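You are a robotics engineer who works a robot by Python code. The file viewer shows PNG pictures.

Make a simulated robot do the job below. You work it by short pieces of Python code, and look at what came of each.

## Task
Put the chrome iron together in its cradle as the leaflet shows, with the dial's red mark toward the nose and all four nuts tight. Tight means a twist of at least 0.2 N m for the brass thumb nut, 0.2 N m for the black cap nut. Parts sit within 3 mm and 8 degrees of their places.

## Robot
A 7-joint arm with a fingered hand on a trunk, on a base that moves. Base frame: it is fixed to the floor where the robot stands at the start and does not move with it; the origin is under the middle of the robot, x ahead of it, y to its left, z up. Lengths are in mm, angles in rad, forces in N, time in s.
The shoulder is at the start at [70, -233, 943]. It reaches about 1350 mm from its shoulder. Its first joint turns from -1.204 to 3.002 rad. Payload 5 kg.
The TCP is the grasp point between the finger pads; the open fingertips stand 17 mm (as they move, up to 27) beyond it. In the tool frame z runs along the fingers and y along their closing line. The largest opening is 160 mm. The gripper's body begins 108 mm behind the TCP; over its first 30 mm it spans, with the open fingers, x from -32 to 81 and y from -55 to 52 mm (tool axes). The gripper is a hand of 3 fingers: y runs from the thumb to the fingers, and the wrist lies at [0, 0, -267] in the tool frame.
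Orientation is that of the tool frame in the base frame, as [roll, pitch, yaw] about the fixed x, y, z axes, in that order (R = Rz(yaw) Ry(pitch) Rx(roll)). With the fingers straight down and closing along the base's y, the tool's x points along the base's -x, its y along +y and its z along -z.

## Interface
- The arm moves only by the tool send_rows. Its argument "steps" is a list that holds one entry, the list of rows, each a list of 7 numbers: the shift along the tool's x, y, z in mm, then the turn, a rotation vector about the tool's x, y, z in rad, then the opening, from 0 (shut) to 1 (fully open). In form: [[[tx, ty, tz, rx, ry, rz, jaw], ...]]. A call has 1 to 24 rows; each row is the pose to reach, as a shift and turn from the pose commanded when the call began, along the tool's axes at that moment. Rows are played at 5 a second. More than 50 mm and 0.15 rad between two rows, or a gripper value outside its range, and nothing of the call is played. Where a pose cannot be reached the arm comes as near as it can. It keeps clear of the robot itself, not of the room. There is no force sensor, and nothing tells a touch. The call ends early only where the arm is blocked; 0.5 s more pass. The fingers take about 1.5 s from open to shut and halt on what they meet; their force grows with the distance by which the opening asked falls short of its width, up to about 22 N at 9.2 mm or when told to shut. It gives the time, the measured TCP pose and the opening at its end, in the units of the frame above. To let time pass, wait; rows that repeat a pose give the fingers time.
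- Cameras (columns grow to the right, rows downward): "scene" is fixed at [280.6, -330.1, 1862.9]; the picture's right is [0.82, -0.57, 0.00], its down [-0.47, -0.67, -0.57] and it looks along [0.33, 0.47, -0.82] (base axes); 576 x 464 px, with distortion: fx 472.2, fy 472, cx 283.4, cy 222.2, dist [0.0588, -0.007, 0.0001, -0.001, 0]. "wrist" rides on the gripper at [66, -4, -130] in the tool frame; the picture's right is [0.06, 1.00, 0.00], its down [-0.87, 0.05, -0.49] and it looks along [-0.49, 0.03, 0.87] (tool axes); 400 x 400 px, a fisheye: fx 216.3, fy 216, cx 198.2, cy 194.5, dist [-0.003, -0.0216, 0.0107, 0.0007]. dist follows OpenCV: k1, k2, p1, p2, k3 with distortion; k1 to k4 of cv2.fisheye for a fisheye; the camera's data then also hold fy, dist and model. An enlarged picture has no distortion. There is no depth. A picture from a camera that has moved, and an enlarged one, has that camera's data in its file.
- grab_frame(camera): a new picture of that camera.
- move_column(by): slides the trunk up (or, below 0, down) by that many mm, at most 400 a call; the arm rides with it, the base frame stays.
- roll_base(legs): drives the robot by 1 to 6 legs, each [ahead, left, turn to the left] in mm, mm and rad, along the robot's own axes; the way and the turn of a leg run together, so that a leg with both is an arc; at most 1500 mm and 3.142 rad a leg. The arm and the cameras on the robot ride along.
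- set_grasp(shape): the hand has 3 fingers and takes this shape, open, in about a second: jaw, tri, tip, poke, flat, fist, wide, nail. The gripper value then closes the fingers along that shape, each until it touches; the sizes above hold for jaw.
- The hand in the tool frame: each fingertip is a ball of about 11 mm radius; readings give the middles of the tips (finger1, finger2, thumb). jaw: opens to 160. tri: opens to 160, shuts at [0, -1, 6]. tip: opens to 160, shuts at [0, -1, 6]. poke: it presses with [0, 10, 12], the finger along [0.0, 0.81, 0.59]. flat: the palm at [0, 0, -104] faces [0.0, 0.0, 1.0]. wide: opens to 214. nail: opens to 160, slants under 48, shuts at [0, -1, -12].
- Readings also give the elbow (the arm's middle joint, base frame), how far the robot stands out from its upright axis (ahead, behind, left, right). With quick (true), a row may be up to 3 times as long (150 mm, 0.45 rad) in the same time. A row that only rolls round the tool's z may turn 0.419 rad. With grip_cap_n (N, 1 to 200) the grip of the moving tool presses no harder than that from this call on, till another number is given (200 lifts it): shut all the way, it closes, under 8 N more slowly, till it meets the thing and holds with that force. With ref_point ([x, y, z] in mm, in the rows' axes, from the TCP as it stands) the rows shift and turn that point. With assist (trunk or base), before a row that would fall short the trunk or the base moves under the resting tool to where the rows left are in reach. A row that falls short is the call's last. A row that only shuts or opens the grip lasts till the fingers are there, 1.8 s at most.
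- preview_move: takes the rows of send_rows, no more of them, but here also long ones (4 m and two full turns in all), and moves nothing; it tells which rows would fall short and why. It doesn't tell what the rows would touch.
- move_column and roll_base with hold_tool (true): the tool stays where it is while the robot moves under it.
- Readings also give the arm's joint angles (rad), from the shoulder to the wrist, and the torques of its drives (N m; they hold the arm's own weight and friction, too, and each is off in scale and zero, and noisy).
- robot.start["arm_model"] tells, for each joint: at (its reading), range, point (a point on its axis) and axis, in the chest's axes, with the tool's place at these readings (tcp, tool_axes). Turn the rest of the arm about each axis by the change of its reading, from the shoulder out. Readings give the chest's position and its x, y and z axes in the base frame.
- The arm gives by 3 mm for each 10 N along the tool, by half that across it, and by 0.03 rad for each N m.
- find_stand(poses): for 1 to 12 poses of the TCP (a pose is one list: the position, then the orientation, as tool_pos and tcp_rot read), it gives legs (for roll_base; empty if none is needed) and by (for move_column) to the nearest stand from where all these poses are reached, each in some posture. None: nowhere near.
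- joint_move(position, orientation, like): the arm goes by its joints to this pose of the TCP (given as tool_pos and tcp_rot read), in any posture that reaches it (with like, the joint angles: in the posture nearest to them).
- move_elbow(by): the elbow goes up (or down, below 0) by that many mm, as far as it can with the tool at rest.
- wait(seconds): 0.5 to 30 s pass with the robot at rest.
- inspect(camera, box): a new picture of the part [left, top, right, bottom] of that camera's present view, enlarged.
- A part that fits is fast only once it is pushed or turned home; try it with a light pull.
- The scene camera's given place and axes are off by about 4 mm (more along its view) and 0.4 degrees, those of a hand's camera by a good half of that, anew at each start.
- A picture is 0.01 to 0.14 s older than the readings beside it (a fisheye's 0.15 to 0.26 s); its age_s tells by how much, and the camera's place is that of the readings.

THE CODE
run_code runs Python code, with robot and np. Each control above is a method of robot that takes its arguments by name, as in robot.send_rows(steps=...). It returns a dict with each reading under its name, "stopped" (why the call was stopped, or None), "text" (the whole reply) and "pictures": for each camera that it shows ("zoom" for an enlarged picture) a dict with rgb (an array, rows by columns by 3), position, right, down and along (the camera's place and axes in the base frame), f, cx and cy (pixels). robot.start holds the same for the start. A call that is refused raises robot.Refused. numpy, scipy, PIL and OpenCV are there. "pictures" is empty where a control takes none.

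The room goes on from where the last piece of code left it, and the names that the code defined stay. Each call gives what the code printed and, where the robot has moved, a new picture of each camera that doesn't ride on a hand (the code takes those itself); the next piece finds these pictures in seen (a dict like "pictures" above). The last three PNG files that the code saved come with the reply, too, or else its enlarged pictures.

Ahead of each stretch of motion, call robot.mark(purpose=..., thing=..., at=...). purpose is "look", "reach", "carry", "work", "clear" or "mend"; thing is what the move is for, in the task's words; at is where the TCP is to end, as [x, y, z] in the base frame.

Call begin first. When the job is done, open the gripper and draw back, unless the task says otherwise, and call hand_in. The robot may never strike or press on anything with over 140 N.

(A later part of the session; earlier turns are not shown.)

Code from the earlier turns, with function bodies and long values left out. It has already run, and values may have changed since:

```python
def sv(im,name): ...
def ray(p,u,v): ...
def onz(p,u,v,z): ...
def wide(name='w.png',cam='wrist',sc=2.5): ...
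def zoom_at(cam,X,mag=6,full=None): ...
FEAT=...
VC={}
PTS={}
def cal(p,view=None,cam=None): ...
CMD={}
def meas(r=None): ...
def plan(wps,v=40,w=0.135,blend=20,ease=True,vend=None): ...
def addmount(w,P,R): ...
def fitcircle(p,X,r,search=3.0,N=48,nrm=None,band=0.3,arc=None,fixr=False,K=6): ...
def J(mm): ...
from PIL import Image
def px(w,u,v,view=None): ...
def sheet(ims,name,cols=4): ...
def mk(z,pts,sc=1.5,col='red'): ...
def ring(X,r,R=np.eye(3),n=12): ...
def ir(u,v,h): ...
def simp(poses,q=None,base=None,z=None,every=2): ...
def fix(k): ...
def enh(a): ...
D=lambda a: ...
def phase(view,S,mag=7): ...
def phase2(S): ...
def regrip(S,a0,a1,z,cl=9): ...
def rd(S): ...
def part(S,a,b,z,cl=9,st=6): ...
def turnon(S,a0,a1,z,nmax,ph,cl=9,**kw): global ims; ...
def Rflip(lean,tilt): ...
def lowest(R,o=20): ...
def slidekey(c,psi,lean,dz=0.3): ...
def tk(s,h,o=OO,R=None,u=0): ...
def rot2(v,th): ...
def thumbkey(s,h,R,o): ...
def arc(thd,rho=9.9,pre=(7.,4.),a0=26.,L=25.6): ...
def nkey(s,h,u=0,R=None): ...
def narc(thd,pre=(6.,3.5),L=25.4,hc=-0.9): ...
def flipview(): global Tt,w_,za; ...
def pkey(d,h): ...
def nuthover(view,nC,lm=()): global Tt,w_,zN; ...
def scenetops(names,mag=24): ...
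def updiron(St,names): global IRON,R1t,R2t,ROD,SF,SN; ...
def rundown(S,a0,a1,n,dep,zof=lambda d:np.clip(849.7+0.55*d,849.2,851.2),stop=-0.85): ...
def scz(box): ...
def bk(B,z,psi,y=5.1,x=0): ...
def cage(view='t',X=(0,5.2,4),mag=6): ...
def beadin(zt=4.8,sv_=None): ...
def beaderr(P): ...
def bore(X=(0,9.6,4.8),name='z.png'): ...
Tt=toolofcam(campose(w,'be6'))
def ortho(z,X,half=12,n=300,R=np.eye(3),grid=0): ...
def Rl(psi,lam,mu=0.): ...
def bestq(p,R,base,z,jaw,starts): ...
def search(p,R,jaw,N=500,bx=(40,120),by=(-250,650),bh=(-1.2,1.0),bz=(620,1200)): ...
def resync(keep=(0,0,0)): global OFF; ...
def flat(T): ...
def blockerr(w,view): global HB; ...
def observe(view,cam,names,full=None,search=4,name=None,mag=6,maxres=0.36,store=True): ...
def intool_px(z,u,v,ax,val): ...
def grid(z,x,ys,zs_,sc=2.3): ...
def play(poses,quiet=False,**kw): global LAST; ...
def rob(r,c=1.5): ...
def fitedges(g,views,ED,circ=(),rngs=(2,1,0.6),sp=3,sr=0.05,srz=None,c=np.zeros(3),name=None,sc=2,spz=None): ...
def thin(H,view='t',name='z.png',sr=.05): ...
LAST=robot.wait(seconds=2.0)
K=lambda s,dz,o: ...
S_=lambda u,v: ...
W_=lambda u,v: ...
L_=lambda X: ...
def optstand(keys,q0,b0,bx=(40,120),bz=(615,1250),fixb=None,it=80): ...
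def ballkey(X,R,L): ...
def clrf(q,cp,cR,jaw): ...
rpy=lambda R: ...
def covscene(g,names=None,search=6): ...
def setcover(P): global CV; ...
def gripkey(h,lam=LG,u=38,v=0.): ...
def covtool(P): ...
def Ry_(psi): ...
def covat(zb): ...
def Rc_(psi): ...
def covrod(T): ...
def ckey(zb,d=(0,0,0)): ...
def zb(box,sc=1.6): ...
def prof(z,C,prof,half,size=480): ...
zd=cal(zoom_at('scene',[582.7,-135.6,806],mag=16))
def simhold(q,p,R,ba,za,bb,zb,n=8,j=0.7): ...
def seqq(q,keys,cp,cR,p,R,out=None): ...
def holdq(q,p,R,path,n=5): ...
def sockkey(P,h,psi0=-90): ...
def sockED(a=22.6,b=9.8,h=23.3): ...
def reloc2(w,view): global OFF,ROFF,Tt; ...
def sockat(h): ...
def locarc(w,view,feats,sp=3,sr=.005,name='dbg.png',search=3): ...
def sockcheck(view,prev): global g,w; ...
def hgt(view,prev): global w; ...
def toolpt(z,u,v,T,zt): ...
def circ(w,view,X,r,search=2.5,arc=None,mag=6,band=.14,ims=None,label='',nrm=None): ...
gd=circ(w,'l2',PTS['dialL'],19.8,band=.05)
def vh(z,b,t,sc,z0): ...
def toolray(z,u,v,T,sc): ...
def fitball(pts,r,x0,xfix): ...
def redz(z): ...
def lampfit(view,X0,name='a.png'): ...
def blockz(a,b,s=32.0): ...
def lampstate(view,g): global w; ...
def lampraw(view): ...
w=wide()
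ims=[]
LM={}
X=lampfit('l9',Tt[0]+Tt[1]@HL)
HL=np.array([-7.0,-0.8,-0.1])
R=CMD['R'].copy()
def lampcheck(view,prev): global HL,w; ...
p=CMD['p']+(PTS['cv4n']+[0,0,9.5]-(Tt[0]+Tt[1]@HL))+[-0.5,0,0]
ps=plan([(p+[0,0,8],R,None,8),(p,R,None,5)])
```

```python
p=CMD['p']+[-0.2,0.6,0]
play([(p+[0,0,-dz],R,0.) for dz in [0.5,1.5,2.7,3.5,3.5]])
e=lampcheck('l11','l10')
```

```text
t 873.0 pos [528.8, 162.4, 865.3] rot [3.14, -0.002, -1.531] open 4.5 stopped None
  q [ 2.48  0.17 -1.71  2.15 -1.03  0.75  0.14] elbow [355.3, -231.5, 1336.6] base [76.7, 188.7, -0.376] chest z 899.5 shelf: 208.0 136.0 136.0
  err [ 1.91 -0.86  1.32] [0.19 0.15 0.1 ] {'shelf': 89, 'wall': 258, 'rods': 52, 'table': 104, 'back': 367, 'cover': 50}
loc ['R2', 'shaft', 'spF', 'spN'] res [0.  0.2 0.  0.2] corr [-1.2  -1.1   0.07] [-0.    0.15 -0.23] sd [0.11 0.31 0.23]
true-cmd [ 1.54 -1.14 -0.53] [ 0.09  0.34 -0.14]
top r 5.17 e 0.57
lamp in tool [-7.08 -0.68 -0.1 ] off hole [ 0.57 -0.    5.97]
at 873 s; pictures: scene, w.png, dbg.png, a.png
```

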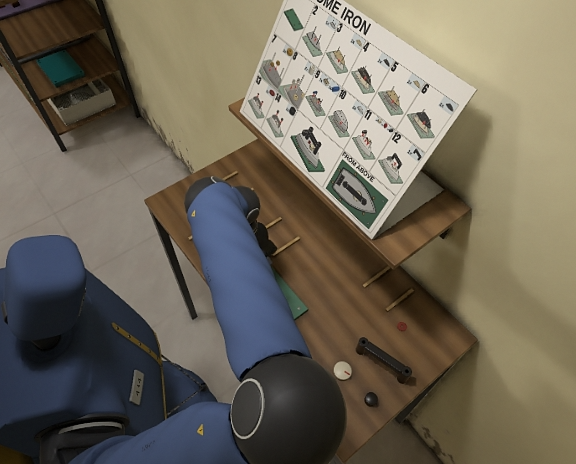

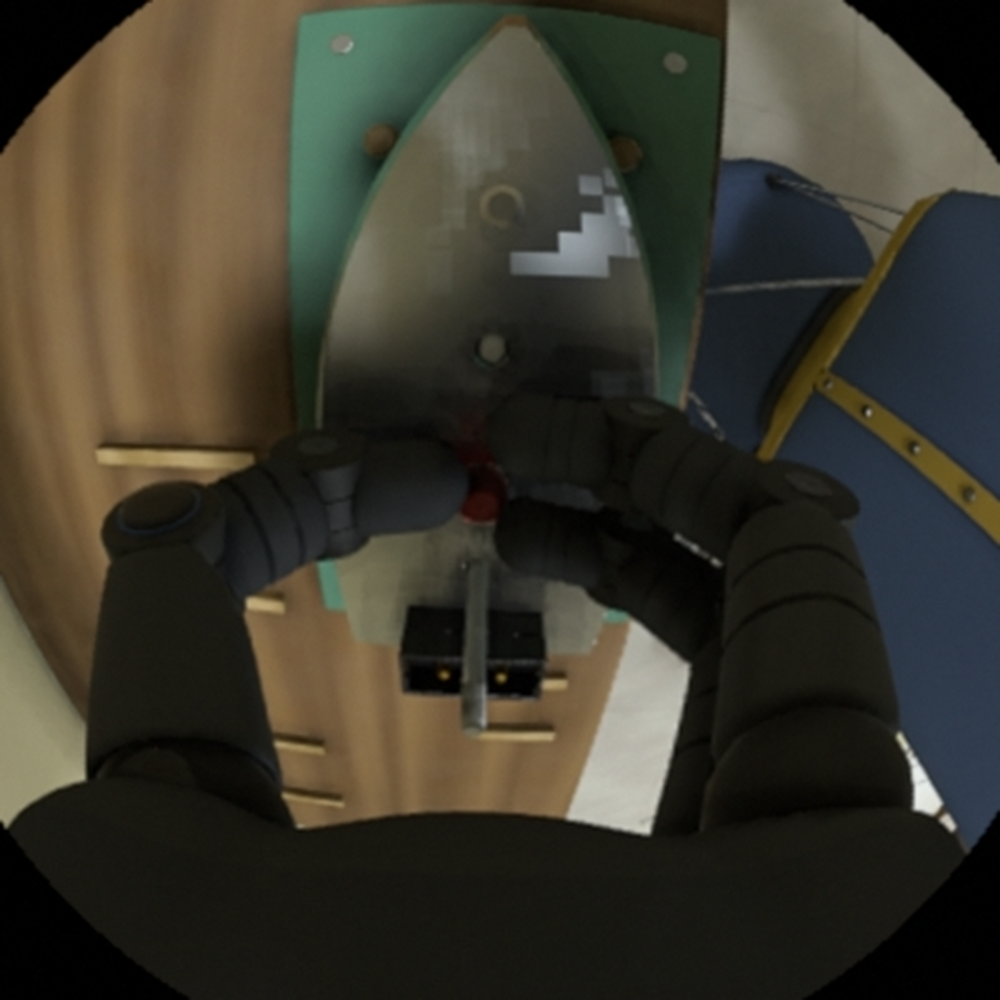

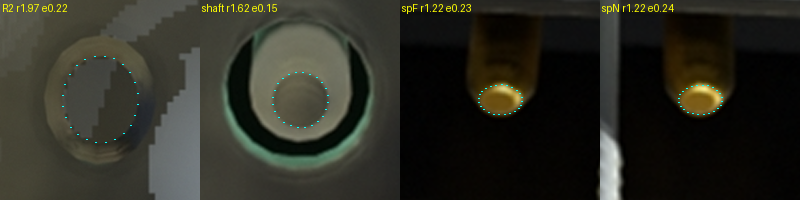

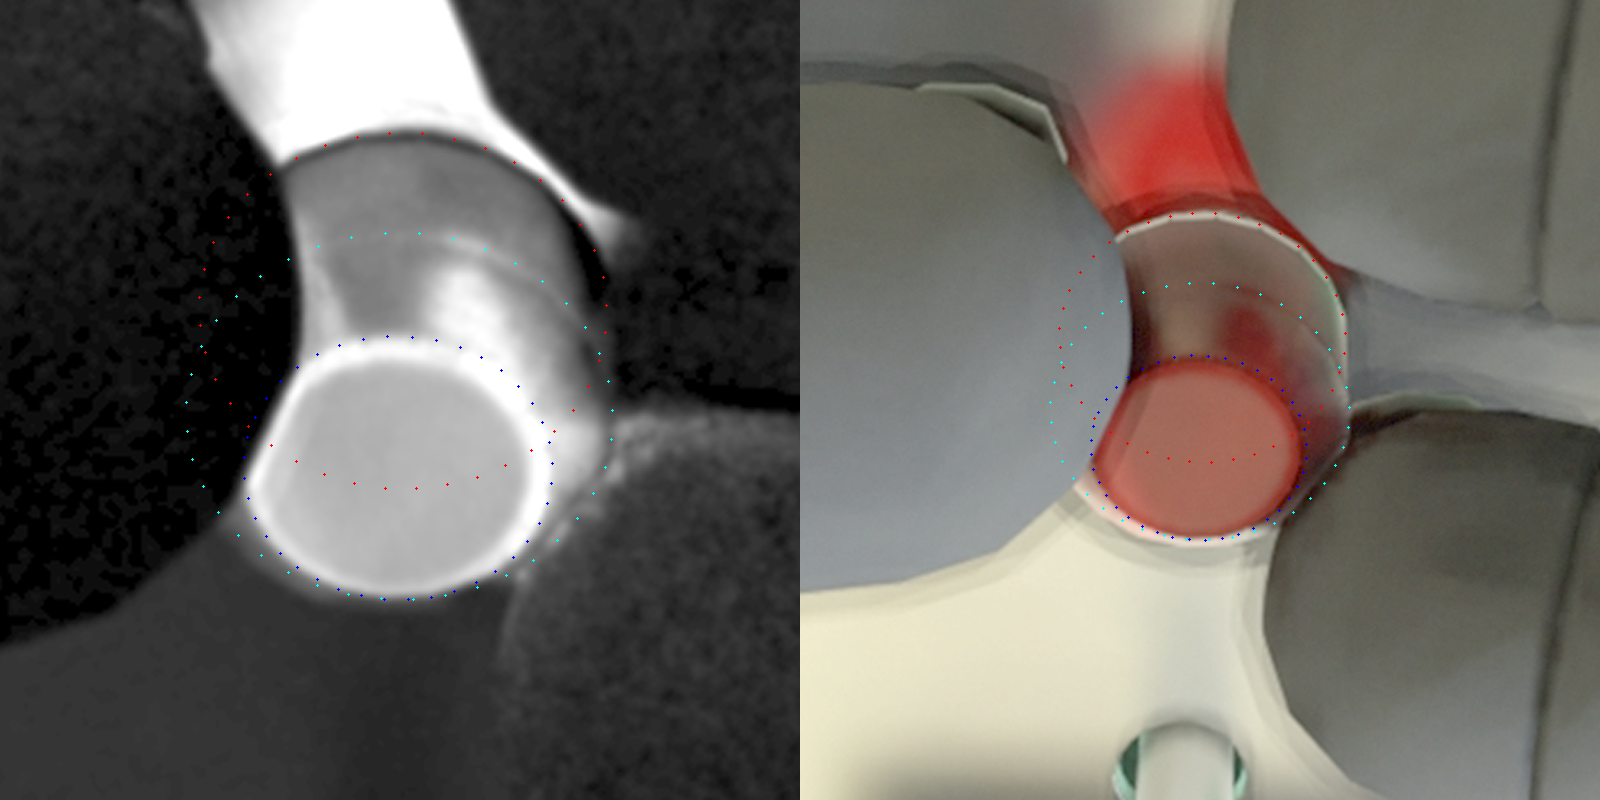

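```python
p=CMD['p']+[-0.3,0,0]
play([(p+[0,0,-dz],R,0.) for dz in [0.7,1.8,3,3]])
e=lampcheck('l12','l11')
```

```text
t 873.9 pos [528.5, 162.4, 861.4] rot [3.14, -0.002, -1.531] open 4.5 stopped None
  q [ 2.48  0.17 -1.7   2.15 -1.03  0.74  0.14] elbow [357.0, -232.5, 1337.7] base [76.7, 188.7, -0.376] chest z 899.5 shelf: 208.0 137.0 137.0
  err [ 1.91 -0.86  0.42] [0.19 0.15 0.1 ] {'shelf': 91, 'wall': 258, 'rods': 50, 'table': 102, 'back': 367, 'cover': 48}
loc ['R2', 'shaft', 'spF', 'spN'] res [0.1 0.2 0.2 0.2] corr [-0.56 -1.19  1.07] [-0.01  0.19 -0.17] sd [0.1  0.31 0.23]
true-cmd [ 0.43 -1.11  1.09] [ 0.19  0.36 -0.13]
top r 5.18 e 0.54
lamp in tool [-7.04 -0.68 -0.1 ] off hole [-0.83 -0.    4.6 ]
at 874 s; pictures: scene, w.png, dbg.png, a.png
```

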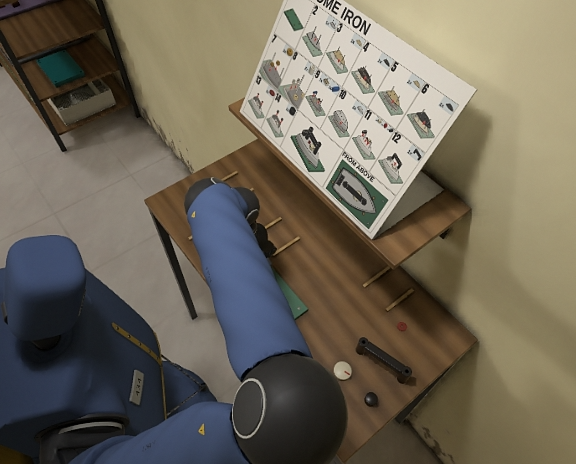

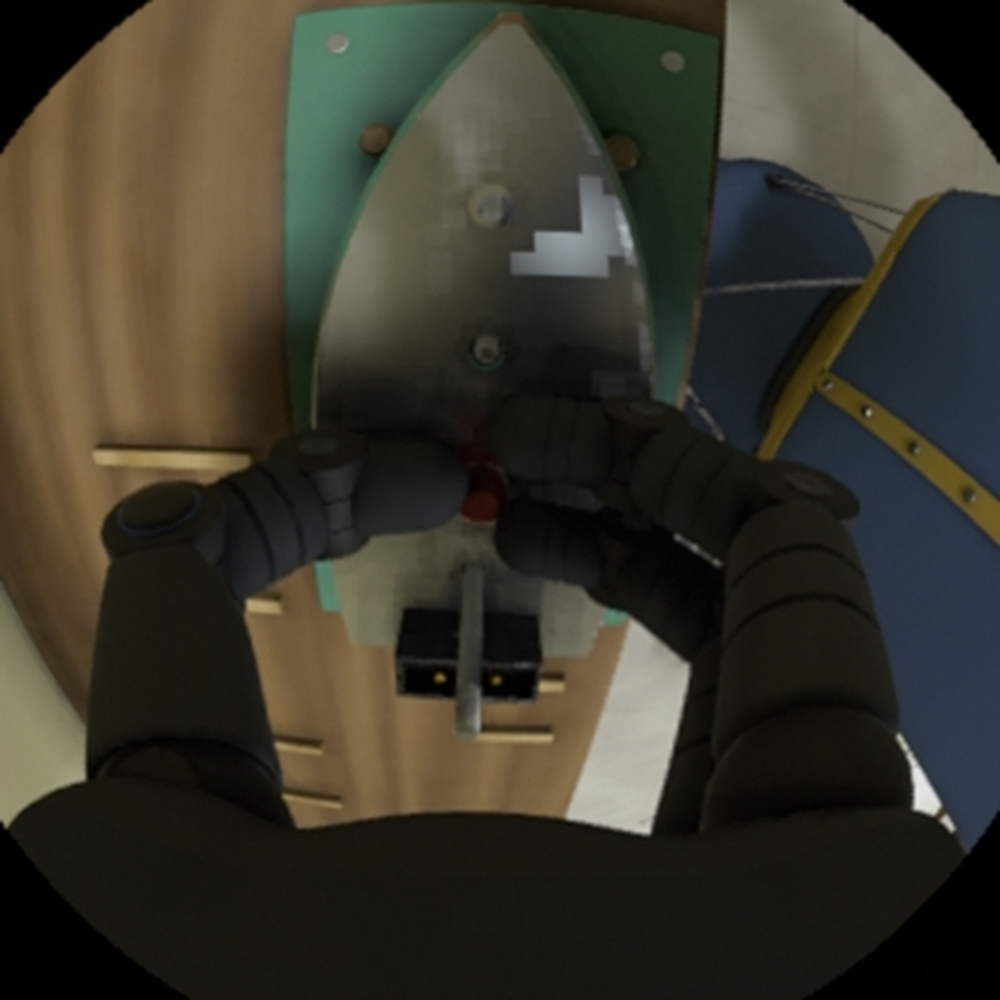

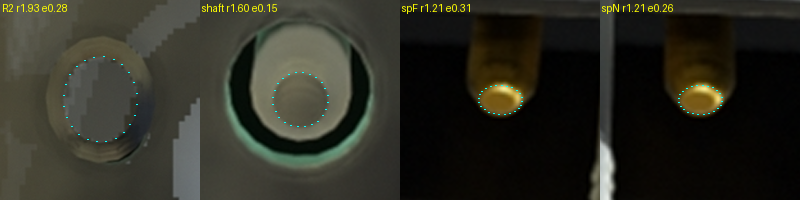

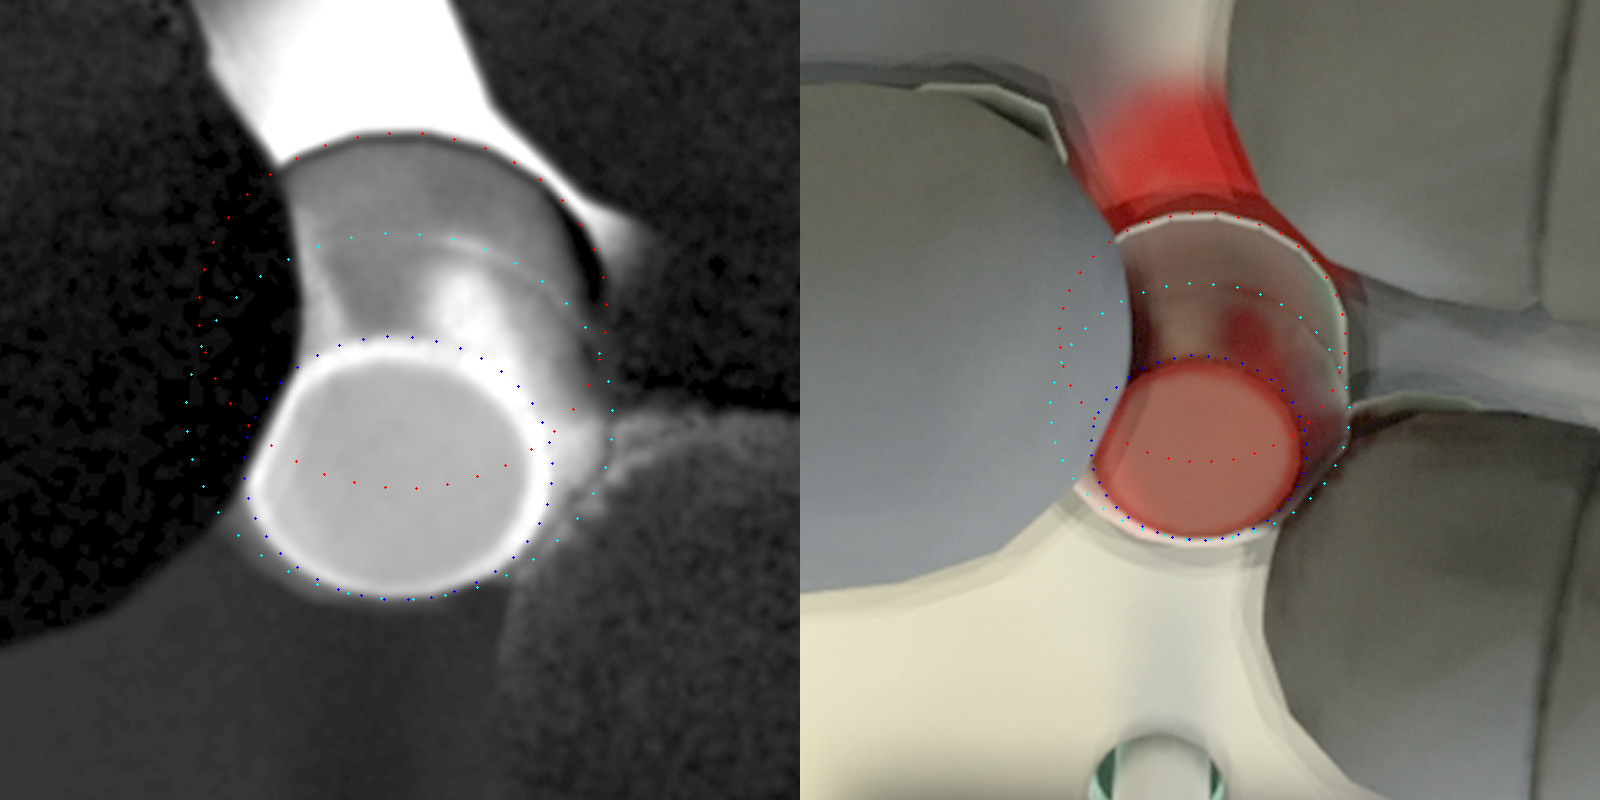

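```python
p=CMD['p']+[0.4,0,0]
play([(p+[0,0,-dz],R,0.) for dz in [0.8,1.8,2.8,2.8]])
e=lampcheck('l13','l12')
```

```text
t 874.8 pos [529.3, 161.4, 859.7] rot [3.14, -0.002, -1.531] open 4.4 stopped None
  q [ 2.47  0.17 -1.71  2.15 -1.03  0.74  0.14] elbow [357.3, -233.1, 1337.0] base [76.7, 188.7, -0.376] chest z 899.4 shelf: 206.0 136.0 136.0
  err [ 2.31 -1.86  1.52] [0.19 0.15 0.1 ] {'shelf': 89, 'wall': 257, 'rods': 46, 'table': 99, 'back': 368, 'cover': 45}
loc ['R2', 'shaft', 'spF', 'spN'] res [0.1 0.2 0.4 0.4] corr [-0.27 -1.21  0.65] [-0.08  0.13 -0.04] sd [0.1  0.3  0.24]
true-cmd [ 1.56 -1.78  0.7 ] [-0.05  0.33 -0.02]
top r 5.18 e 0.48
lamp in tool [-7.13 -0.75 -0.1 ] off hole [ 0.75 -0.59  1.38]
at 875 s; pictures: scene, w.png, dbg.png, a.png
```

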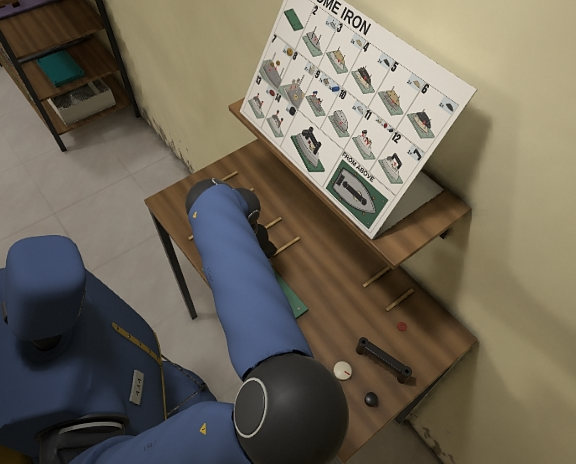

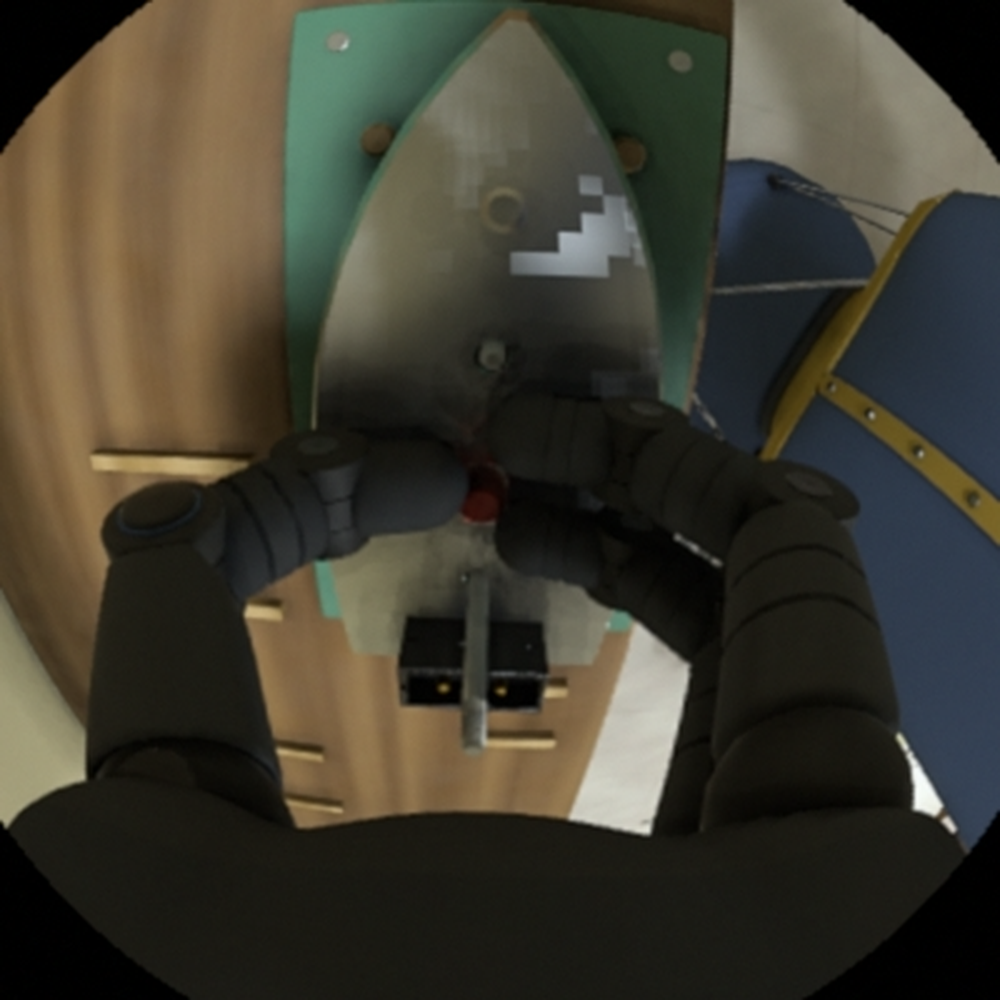

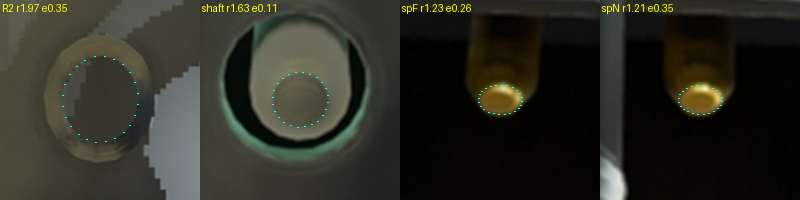

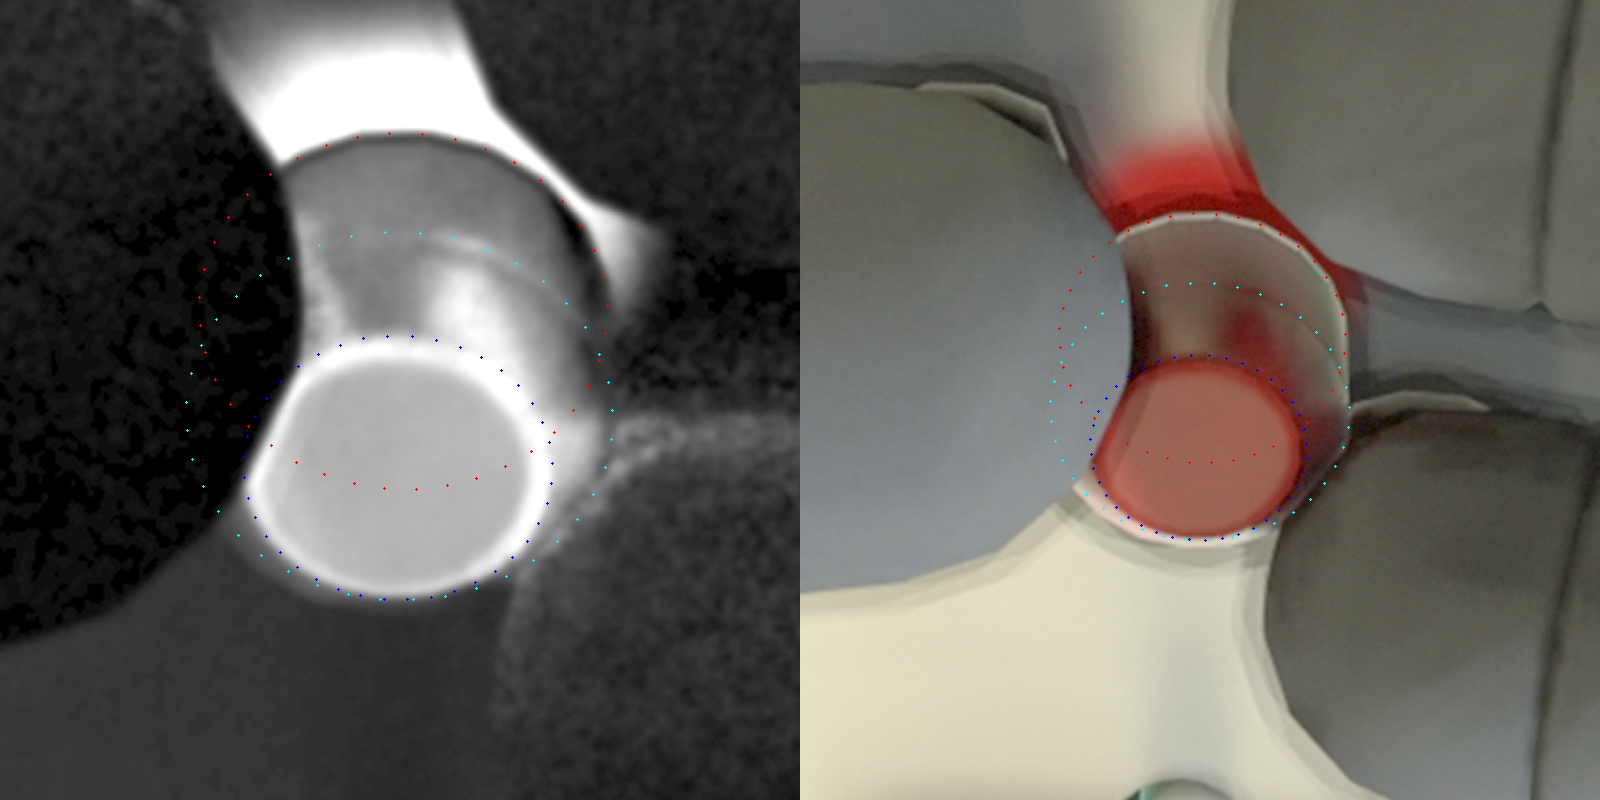

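```python
p=CMD['p']+[-0.1,0.3,-1.1]
play([(p+[0,0,0.4],R,0.),(p,R,0.)],quiet=True)
robot.mark(purpose='clear',thing='red lamp',at=[float(p[0]),float(p[1]),900.])
play([(p,R,J(8)),(p,R,J(15)),(p+[0,0,1],R,J(24))],quiet=True,grip_cap_n=200)
ps=plan([(p+[0,0,14],R,J(36),8),(p+[0,0,42],R,J(46),18)]);play(ps+[ps[-1]]*2)
w=wide();addmount(w,*meas());VC['l14']=np.r_[0,0,0,VC['l13'][3:]]
locarc(w,'l14',dict(R2=None,shaft=None,spF=None,spN=None),search=2.5,sp=2,sr=.003)
X=lampfit('l14',PTS['cv4n']);print(X-PTS['cv4n'])
PTS['lampP']=X+[0,0,10.8];FEAT['lampP']=(PTS['lampP'].copy(),5.2)
```

```text
t 878.7 pos [527.3, 161.3, 899.4] rot [3.141, -0.002, -1.531] open 47.4 stopped None
  q [ 2.52  0.18 -1.69  2.11 -1.05  0.81  0.1 ] elbow [336.2, -234.2, 1353.6] base [76.7, 188.7, -0.376] chest z 899.6 shelf: 224.0 140.0 137.0
  err [ 0.41 -2.26  0.32] [0.19 0.09 0.11] {'shelf': 93, 'wall': 259, 'rods': 61, 'table': 138, 'back': 361, 'cover': 83}
loc ['R2', 'shaft', 'spF', 'spN'] res [0.1 0.3 0.3 0.4] corr [-1.62 -0.95  0.33] [-0.1  -0.03 -0.03] sd [0.18 0.39 0.23]
true-cmd [ 0.38 -3.06  0.04] [ 0.11  0.17 -0.03]
top r 5.22 e 0.26
[-0.08  0.12  0.  ]
at 879 s; pictures: scene, w.png, dbg.png, a.png
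```

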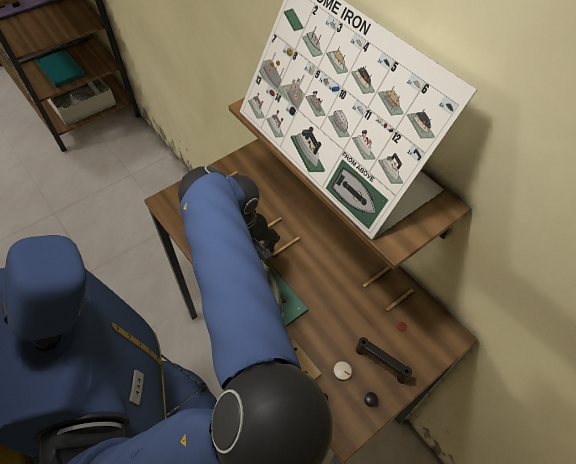

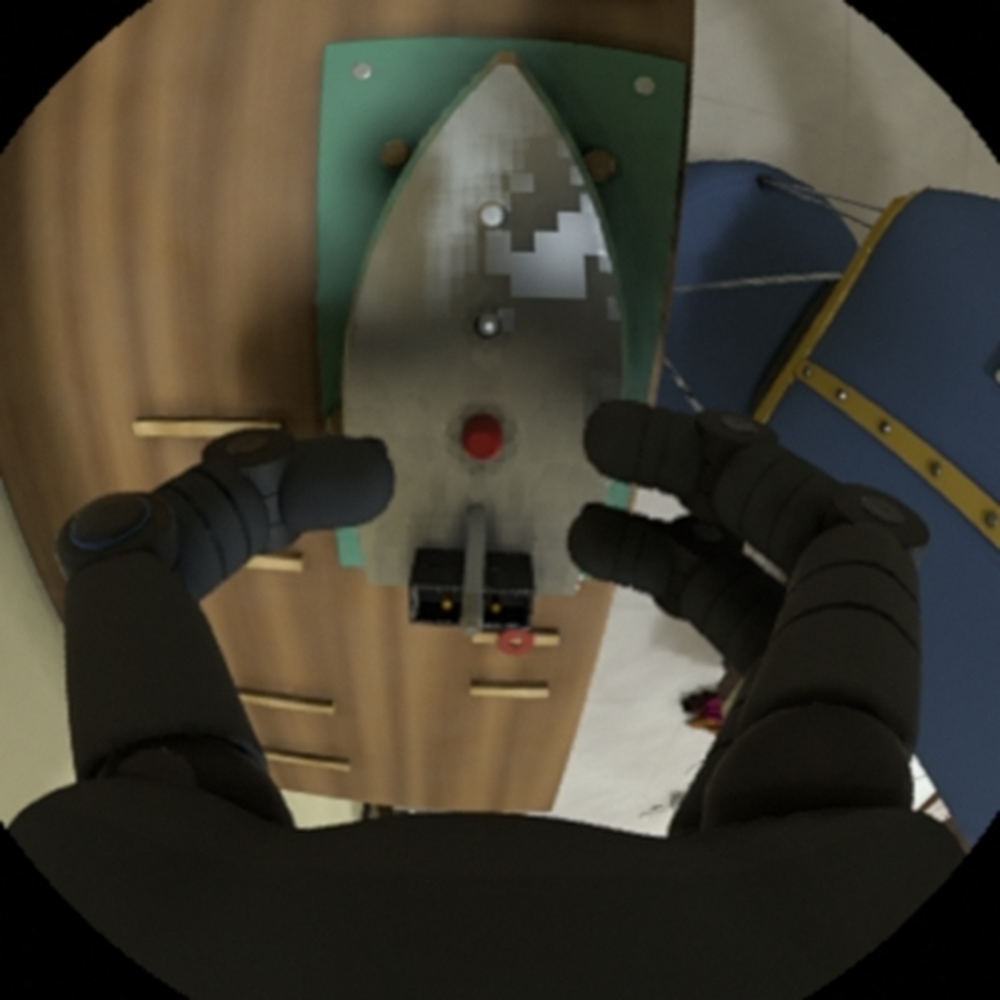

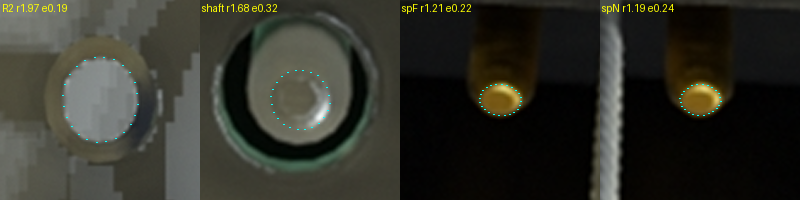

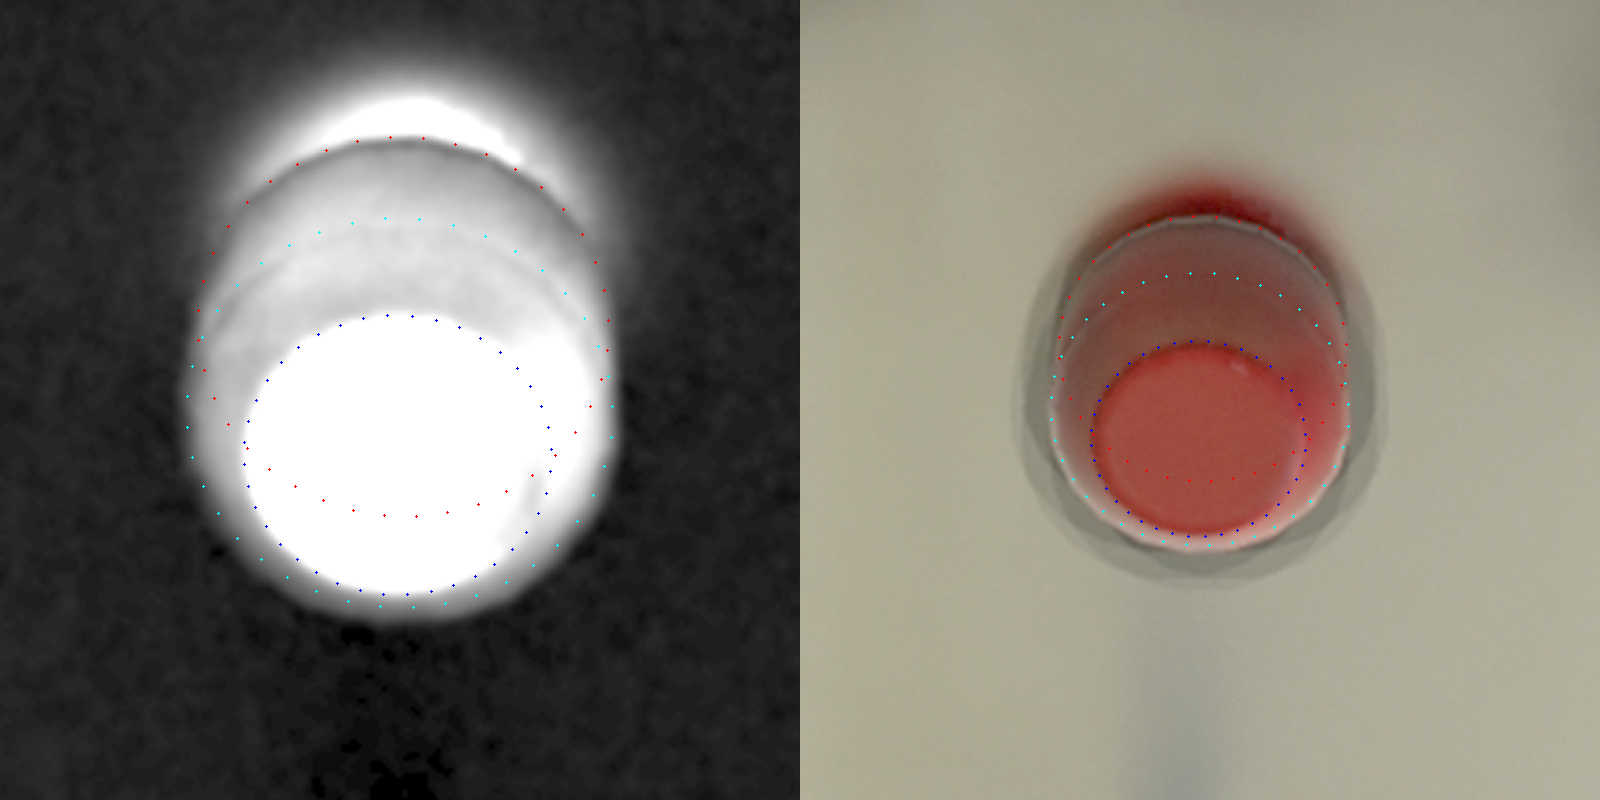

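```python
def markdir(z,C,name=None):
    I=ortho(z,C,half=22,n=440).astype(float);m=(I[...,0]/(I[...,1]+1)>1.45);yy,xx=np.nonzero(m);P=np.c_[(xx+.5)/10-22,22-(yy+.5)/10];P=P[np.linalg.norm(P,axis=1)<19.3]
    c=P.mean(0);u=np.linalg.svd(P-c,full_matrices=False)[2][0];u=u*np.sign(u@c)
    if name: sv(I,name)
    return np.degrees(np.arctan2(c[1],c[0])),np.degrees(np.arctan2(u[1],u[0])),np.linalg.norm(c),len(P)
f=fitcircle(zd,PTS['dialT'],19.85,search=2);Cd=onz(zd,*f['uv'],811.5);print(Cd,markdir(zd,Cd))
print(markdir(gd[2],onz(gd[2],*gd[3],811.5)))
wc=cal(w,'l14')
def toolx(u,v,xt):
    o,d=ray(*px(w,u,v,'l14'));o=Tt[1].T@(o-Tt[0]);d=Tt[1].T@d;return (o+d*(xt-o[0])/d[0]).round(0)
print('thumb DIP',toolx(247,445,13),'PIP',toolx(110,524,18),'f1 DIP',toolx(738,424,27.5),'PIP',toolx(882,509,30),LAST['fingertips'])
```

```text
[ 582.2  -135.73  811.5 ] (np.float64(-66.40339877907395), np.float64(-69.49201462821634), np.float64(10.651613849892788), 4302)
(np.float64(-64.68345640211454), np.float64(-69.75927315700176), np.float64(10.826129425164728), 4313)
thumb DIP [ 13. -58. -22.] PIP [ 18. -67. -65.] f1 DIP [ 28.  55. -26.] PIP [ 30.  68. -65.] [[15.0, 32.8, -10.7], [-14.8, 33.0, -12.0], [-0.4, -34.9, -13.4]]
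at 879 s; pictures: none, as the robot has not moved
```

```python
MK=-69.6;BETA=22;HDy=1.2
def dialkey(C,h,psi): Rg=D(psi);return fix((np.r_[C[:2],h]-Rg@[0,HDy,0],Rg))
robot.mark(purpose='reach',thing='dial',at=[582,-136,806])
OFF=np.array([1.8,-1.0,-1.0]);ROFF=np.eye(3)
k=dialkey(Cd,836,MK+BETA)
ps=plan([([528,152,940],None,J(44),30),([545,30,942],D(-75),J(42),45),([k[0][0]-5,k[0][1]+12,885],k[1],None,42),(k[0],k[1],None,22)])
simp(ps,every=0)
play(ps+[ps[-1]]*2);print(LAST['fingertips'])
w=wide();addmount(w,*meas());VC['d1']=np.zeros(6);reloc2(w,'d1')
ims=[];c=circ(w,'d1',Cd,19.85,band=.05,mag=4,ims=ims,search=4);print(c[0]-Cd,c[1],markdir(c[2],c[0]),'in tool',Tt[1].T@(c[0]-Tt[0]));sheet(ims,'a.png')
```

```text
worst {'shelf': 55, 'wall': 235, 'rods': 67, 'table': 75, 'back': 323, 'cover': 95, 'm': 33}
t 881.6 pos [583.6, -133.1, 835.2] rot [-3.141, 0.001, -0.828] open 41.8 stopped None
  q [ 2.55  0.51 -2.15  2.14 -1.1   0.68 -1.15] elbow [238.2, -393.0, 1307.9] base [76.7, 188.7, -0.376] chest z 898.3 shelf: 154.0 102.0 102.0
  err [ 2.32  0.82 -1.8 ] [0.07 0.01 0.16] {'shelf': 56, 'wall': 234, 'rods': 189, 'table': 75, 'back': 328, 'cover': 141}
[[14.8, 31.9, -12.7], [-14.8, 32.2, -11.5], [-0.3, -33.2, -13.4]]
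true-cmd [ 2.57  0.42 -1.18] [0.05 0.09 0.17]
[ 1.53 -1.19  0.  ] 19.78479739859252 (np.float64(-70.91444932958295), np.float64(-69.8606074066845), np.float64(10.340214086015731), 3908) in tool [ 2.47  2.4  24.31]
at 882 s; pictures: scene, w.png, a.png
```

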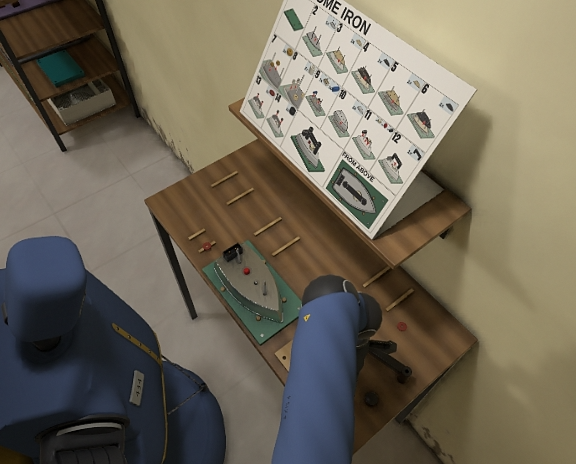

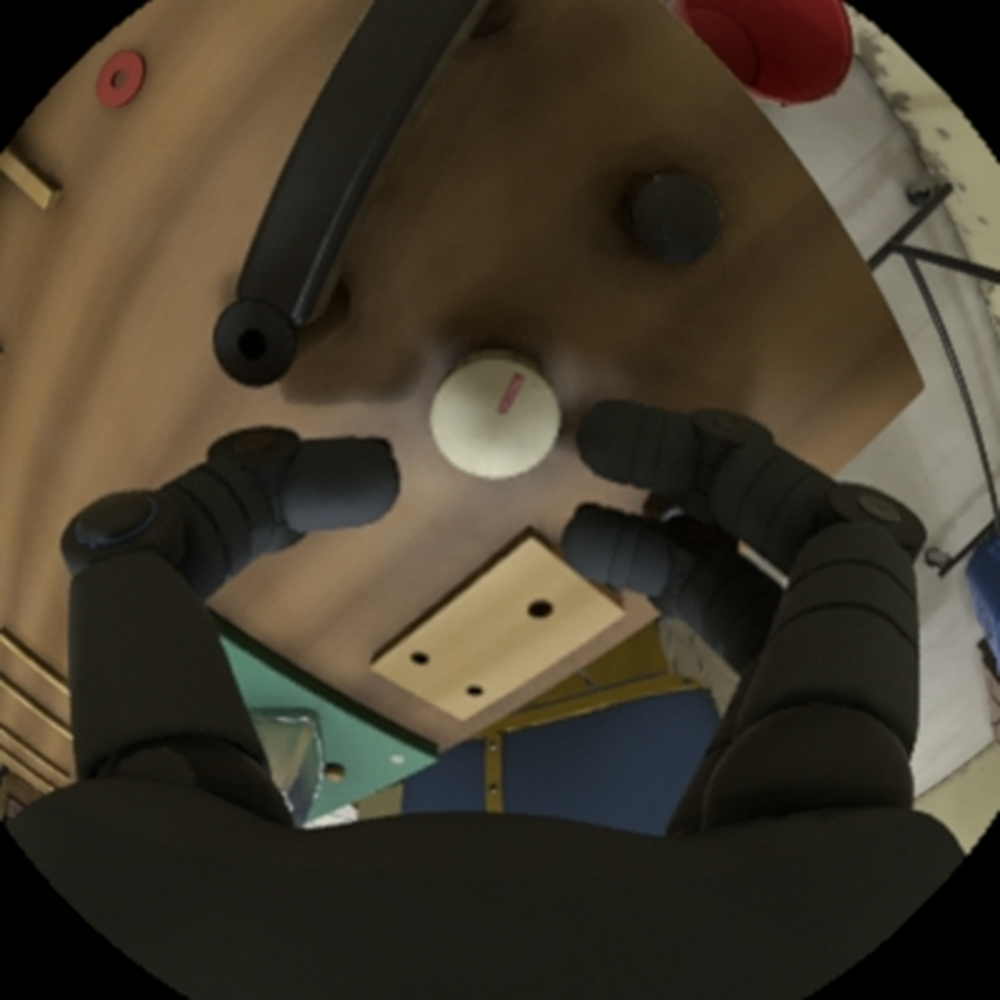

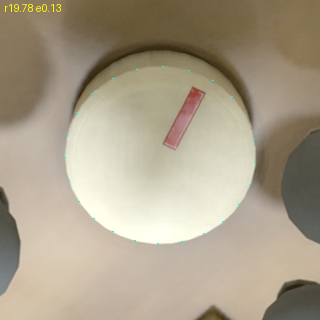

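```python
ZH1=cal(zoom_at('wrist',[648.5,-120.6,850],mag=5,full=cal(w,'d1')),'d1');ZK2=cal(zoom_at('wrist',[593,-220,812],mag=6,full=cal(w,'d1')),'d1');ZW1=cal(zoom_at('wrist',[765,-133,802],mag=8,full=cal(w,'d1')),'d1')
def dialfit(view,L):
    """dial's top centre in the tool, height from its radius"""
    ims=[];X=Tt[0]+Tt[1]@np.array(L,float);c=circ(w,view,X,19.85,band=.05,mag=4,ims=ims,search=3);cp=c[2]['position'];Y=cp+(c[0]-cp)*19.83/c[1]
    sv(np.array(Image.fromarray(mk(dict(c[2],rgb=enh(c[2]['rgb'])),ring(Y,19.83,n=36),2))),'a.png')
    m=markdir(c[2],c[0]);print('dial in tool: at height',Tt[1].T@(c[0]-Tt[0]),'by radius',Tt[1].T@(Y-Tt[0]),'mark',round(m[1],1));return c[0],Y,m[1]
R=CMD['R'].copy();p=CMD['p']+Tt[1]@[2.3,1.2,0]+[0,0,-30]
ps=plan([(p+[0,0,14],R,None,11),(p,R,None,8)]);play(ps+[ps[-1]]*2)
w=wide();addmount(w,*meas());VC['d2']=np.zeros(6);reloc2(w,'d2')
dd=dialfit('d2',[0,1.2,Tt[0][2]-811.5])
```

```text
t 883.1 pos [584.1, -137.4, 805.0] rot [-3.141, 0.001, -0.828] open 41.8 stopped None
  q [ 2.51  0.52 -2.16  2.16 -1.07  0.62 -1.13] elbow [255.3, -400.4, 1296.4] base [76.7, 188.7, -0.376] chest z 898.3 shelf: 146.0 112.0 112.0
  err [ 2.15 -0.98 -2.  ] [0.07 0.01 0.16] {'shelf': 66, 'wall': 232, 'rods': 192, 'table': 44, 'back': 332, 'cover': 140}
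true-cmd [ 3.71  0.19 -1.26] [0.08 0.08 0.17]
dial in tool: at height [-1.3   1.34 -5.76] by radius [-0.86  1.32 -6.56] mark -69.7
at 883 s; pictures: scene, w.png, a.png
```

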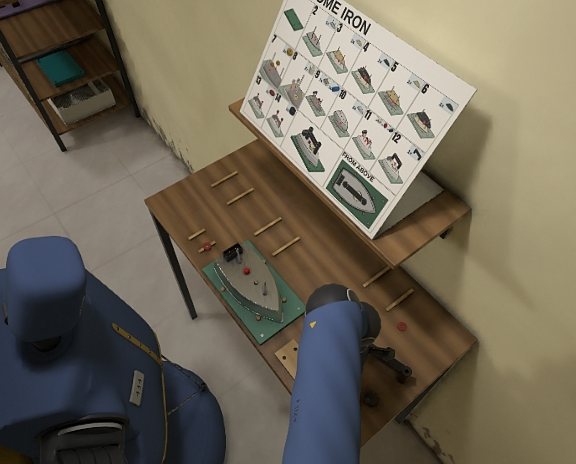

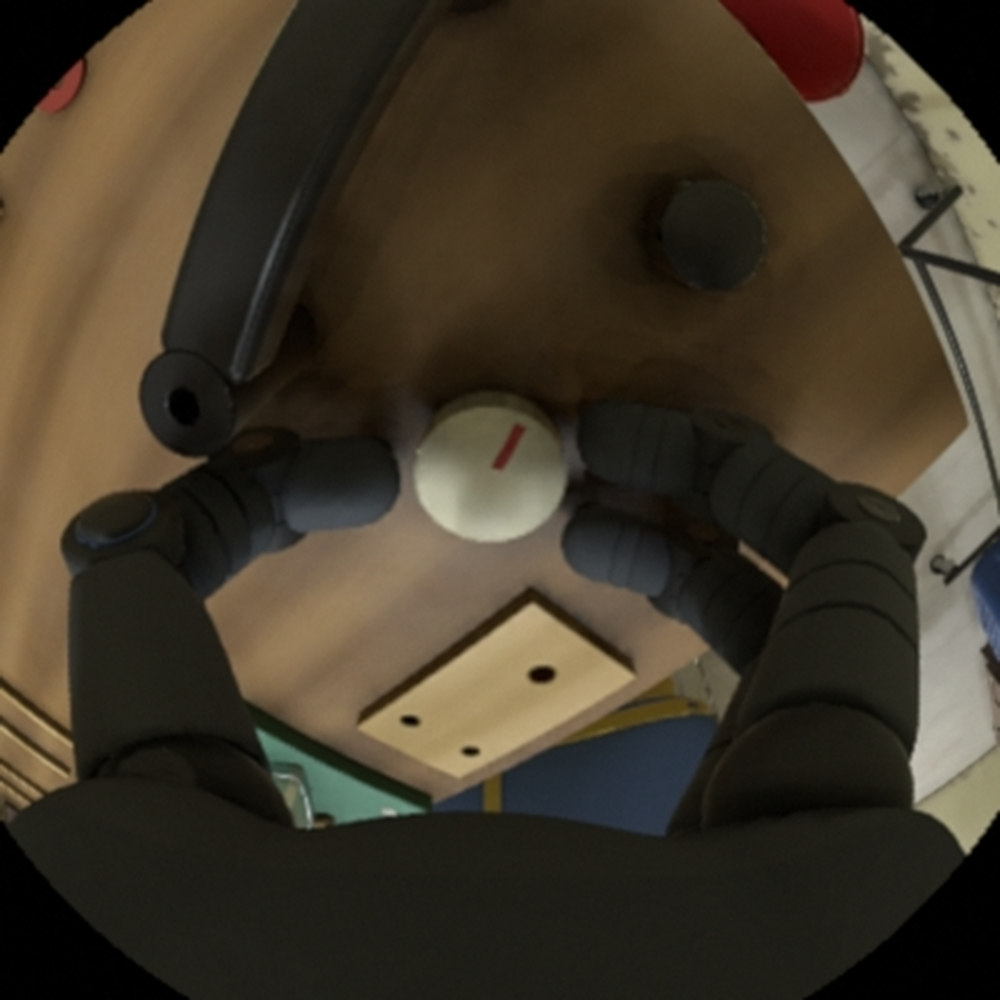

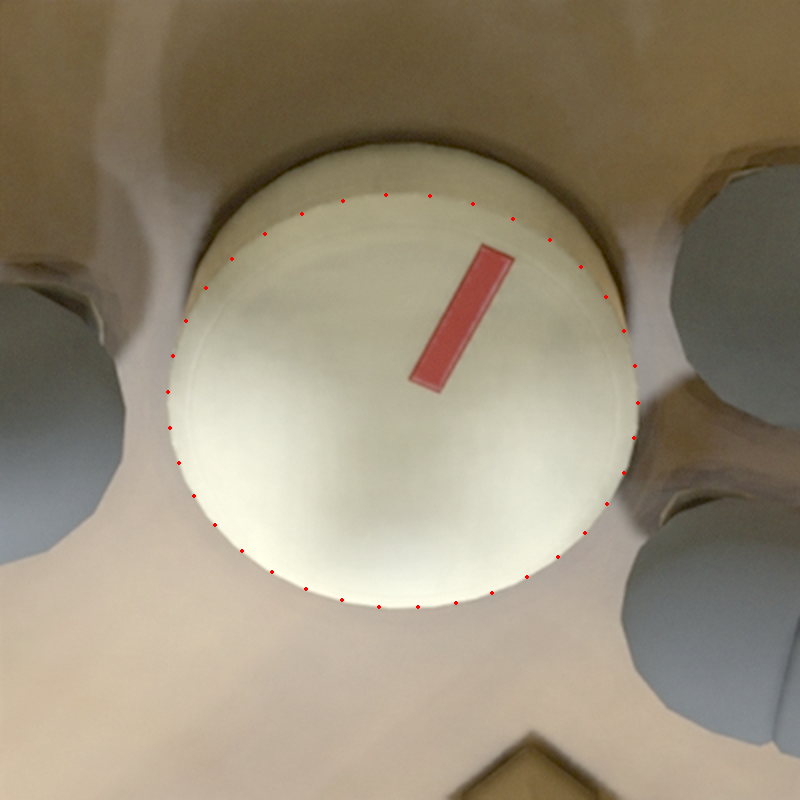

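```python
p=CMD['p']+Tt[1]@[-0.6,0,0]+[0,0,0.3]
play([(p,R,J(38)),(p,R,J(25)),(p,R,0.),(p,R,0.),(p,R,0.),(p,R,0.)],grip_cap_n=5);print(LAST['fingertips'])
w=wide();addmount(w,*meas());VC['d3']=np.zeros(6);reloc2(w,'d3');dd=dialfit('d3',[0,1.2,-5.8]);im1=np.array(Image.open('a.png'))
robot.mark(purpose='carry',thing='dial',at=[float(x) for x in ir(69.8,0,44.5)])
play([(p+[0,0,dz],R,0.) for dz in [2,6,12,19,24,26,26]]);print(LAST['fingertips'])
w=wide();addmount(w,*meas());VC['d4']=np.zeros(6);reloc2(w,'d4');dd=dialfit('d4',[0,1.2,-5.8]);sheet([im1,np.array(Image.open('a.png'))],'a.png',2)
```

```text
t 885.3 pos [583.8, -136.5, 805.7] rot [-3.141, 0.001, -0.828] open 28.9 stopped None
  q [ 2.51  0.52 -2.16  2.16 -1.07  0.62 -1.13] elbow [252.7, -400.4, 1293.9] base [76.7, 188.7, -0.376] chest z 898.3 shelf: 146.0 112.0 112.0
  err [ 2.25 -0.52 -1.6 ] [0.07 0.01 0.16] {'shelf': 65, 'wall': 232, 'rods': 192, 'table': 45, 'back': 331, 'cover': 139}
[[14.7, 23.6, -12.4], [-15.5, 24.0, -12.4], [-0.7, -26.3, -14.1]]
true-cmd [ 3.22  0.96 -1.83] [0.07 0.01 0.22]
dial in tool: at height [ 0.05  0.79 -5.8 ] by radius [-0.18  0.8  -5.36] mark -70.0
t 886.9 pos [582.1, -136.9, 833.1] rot [-3.139, 0.003, -0.828] open 28.4 stopped None
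  q [ 2.54  0.52 -2.15  2.14 -1.1   0.67 -1.15] elbow [238.2, -395.8, 1304.1] base [76.7, 188.7, -0.376] chest z 898.3 shelf: 153.0 104.0 104.0
  err [ 0.55 -0.92 -0.2 ] [0.23 0.01 0.16] {'shelf': 58, 'wall': 233, 'rods': 193, 'table': 72, 'back': 328, 'cover': 144}
[[14.7, 23.6, -12.4], [-15.5, 24.0, -12.4], [0.3, -27.3, -13.6]]
true-cmd [ 1.76 -1.47 -0.24] [0.21 0.11 0.15]
dial in tool: at height [ 0.19  0.68 -5.8 ] by radius [-0.22  0.7  -5.04] mark -70.3
at 887 s; pictures: scene, w.png, a.png
```

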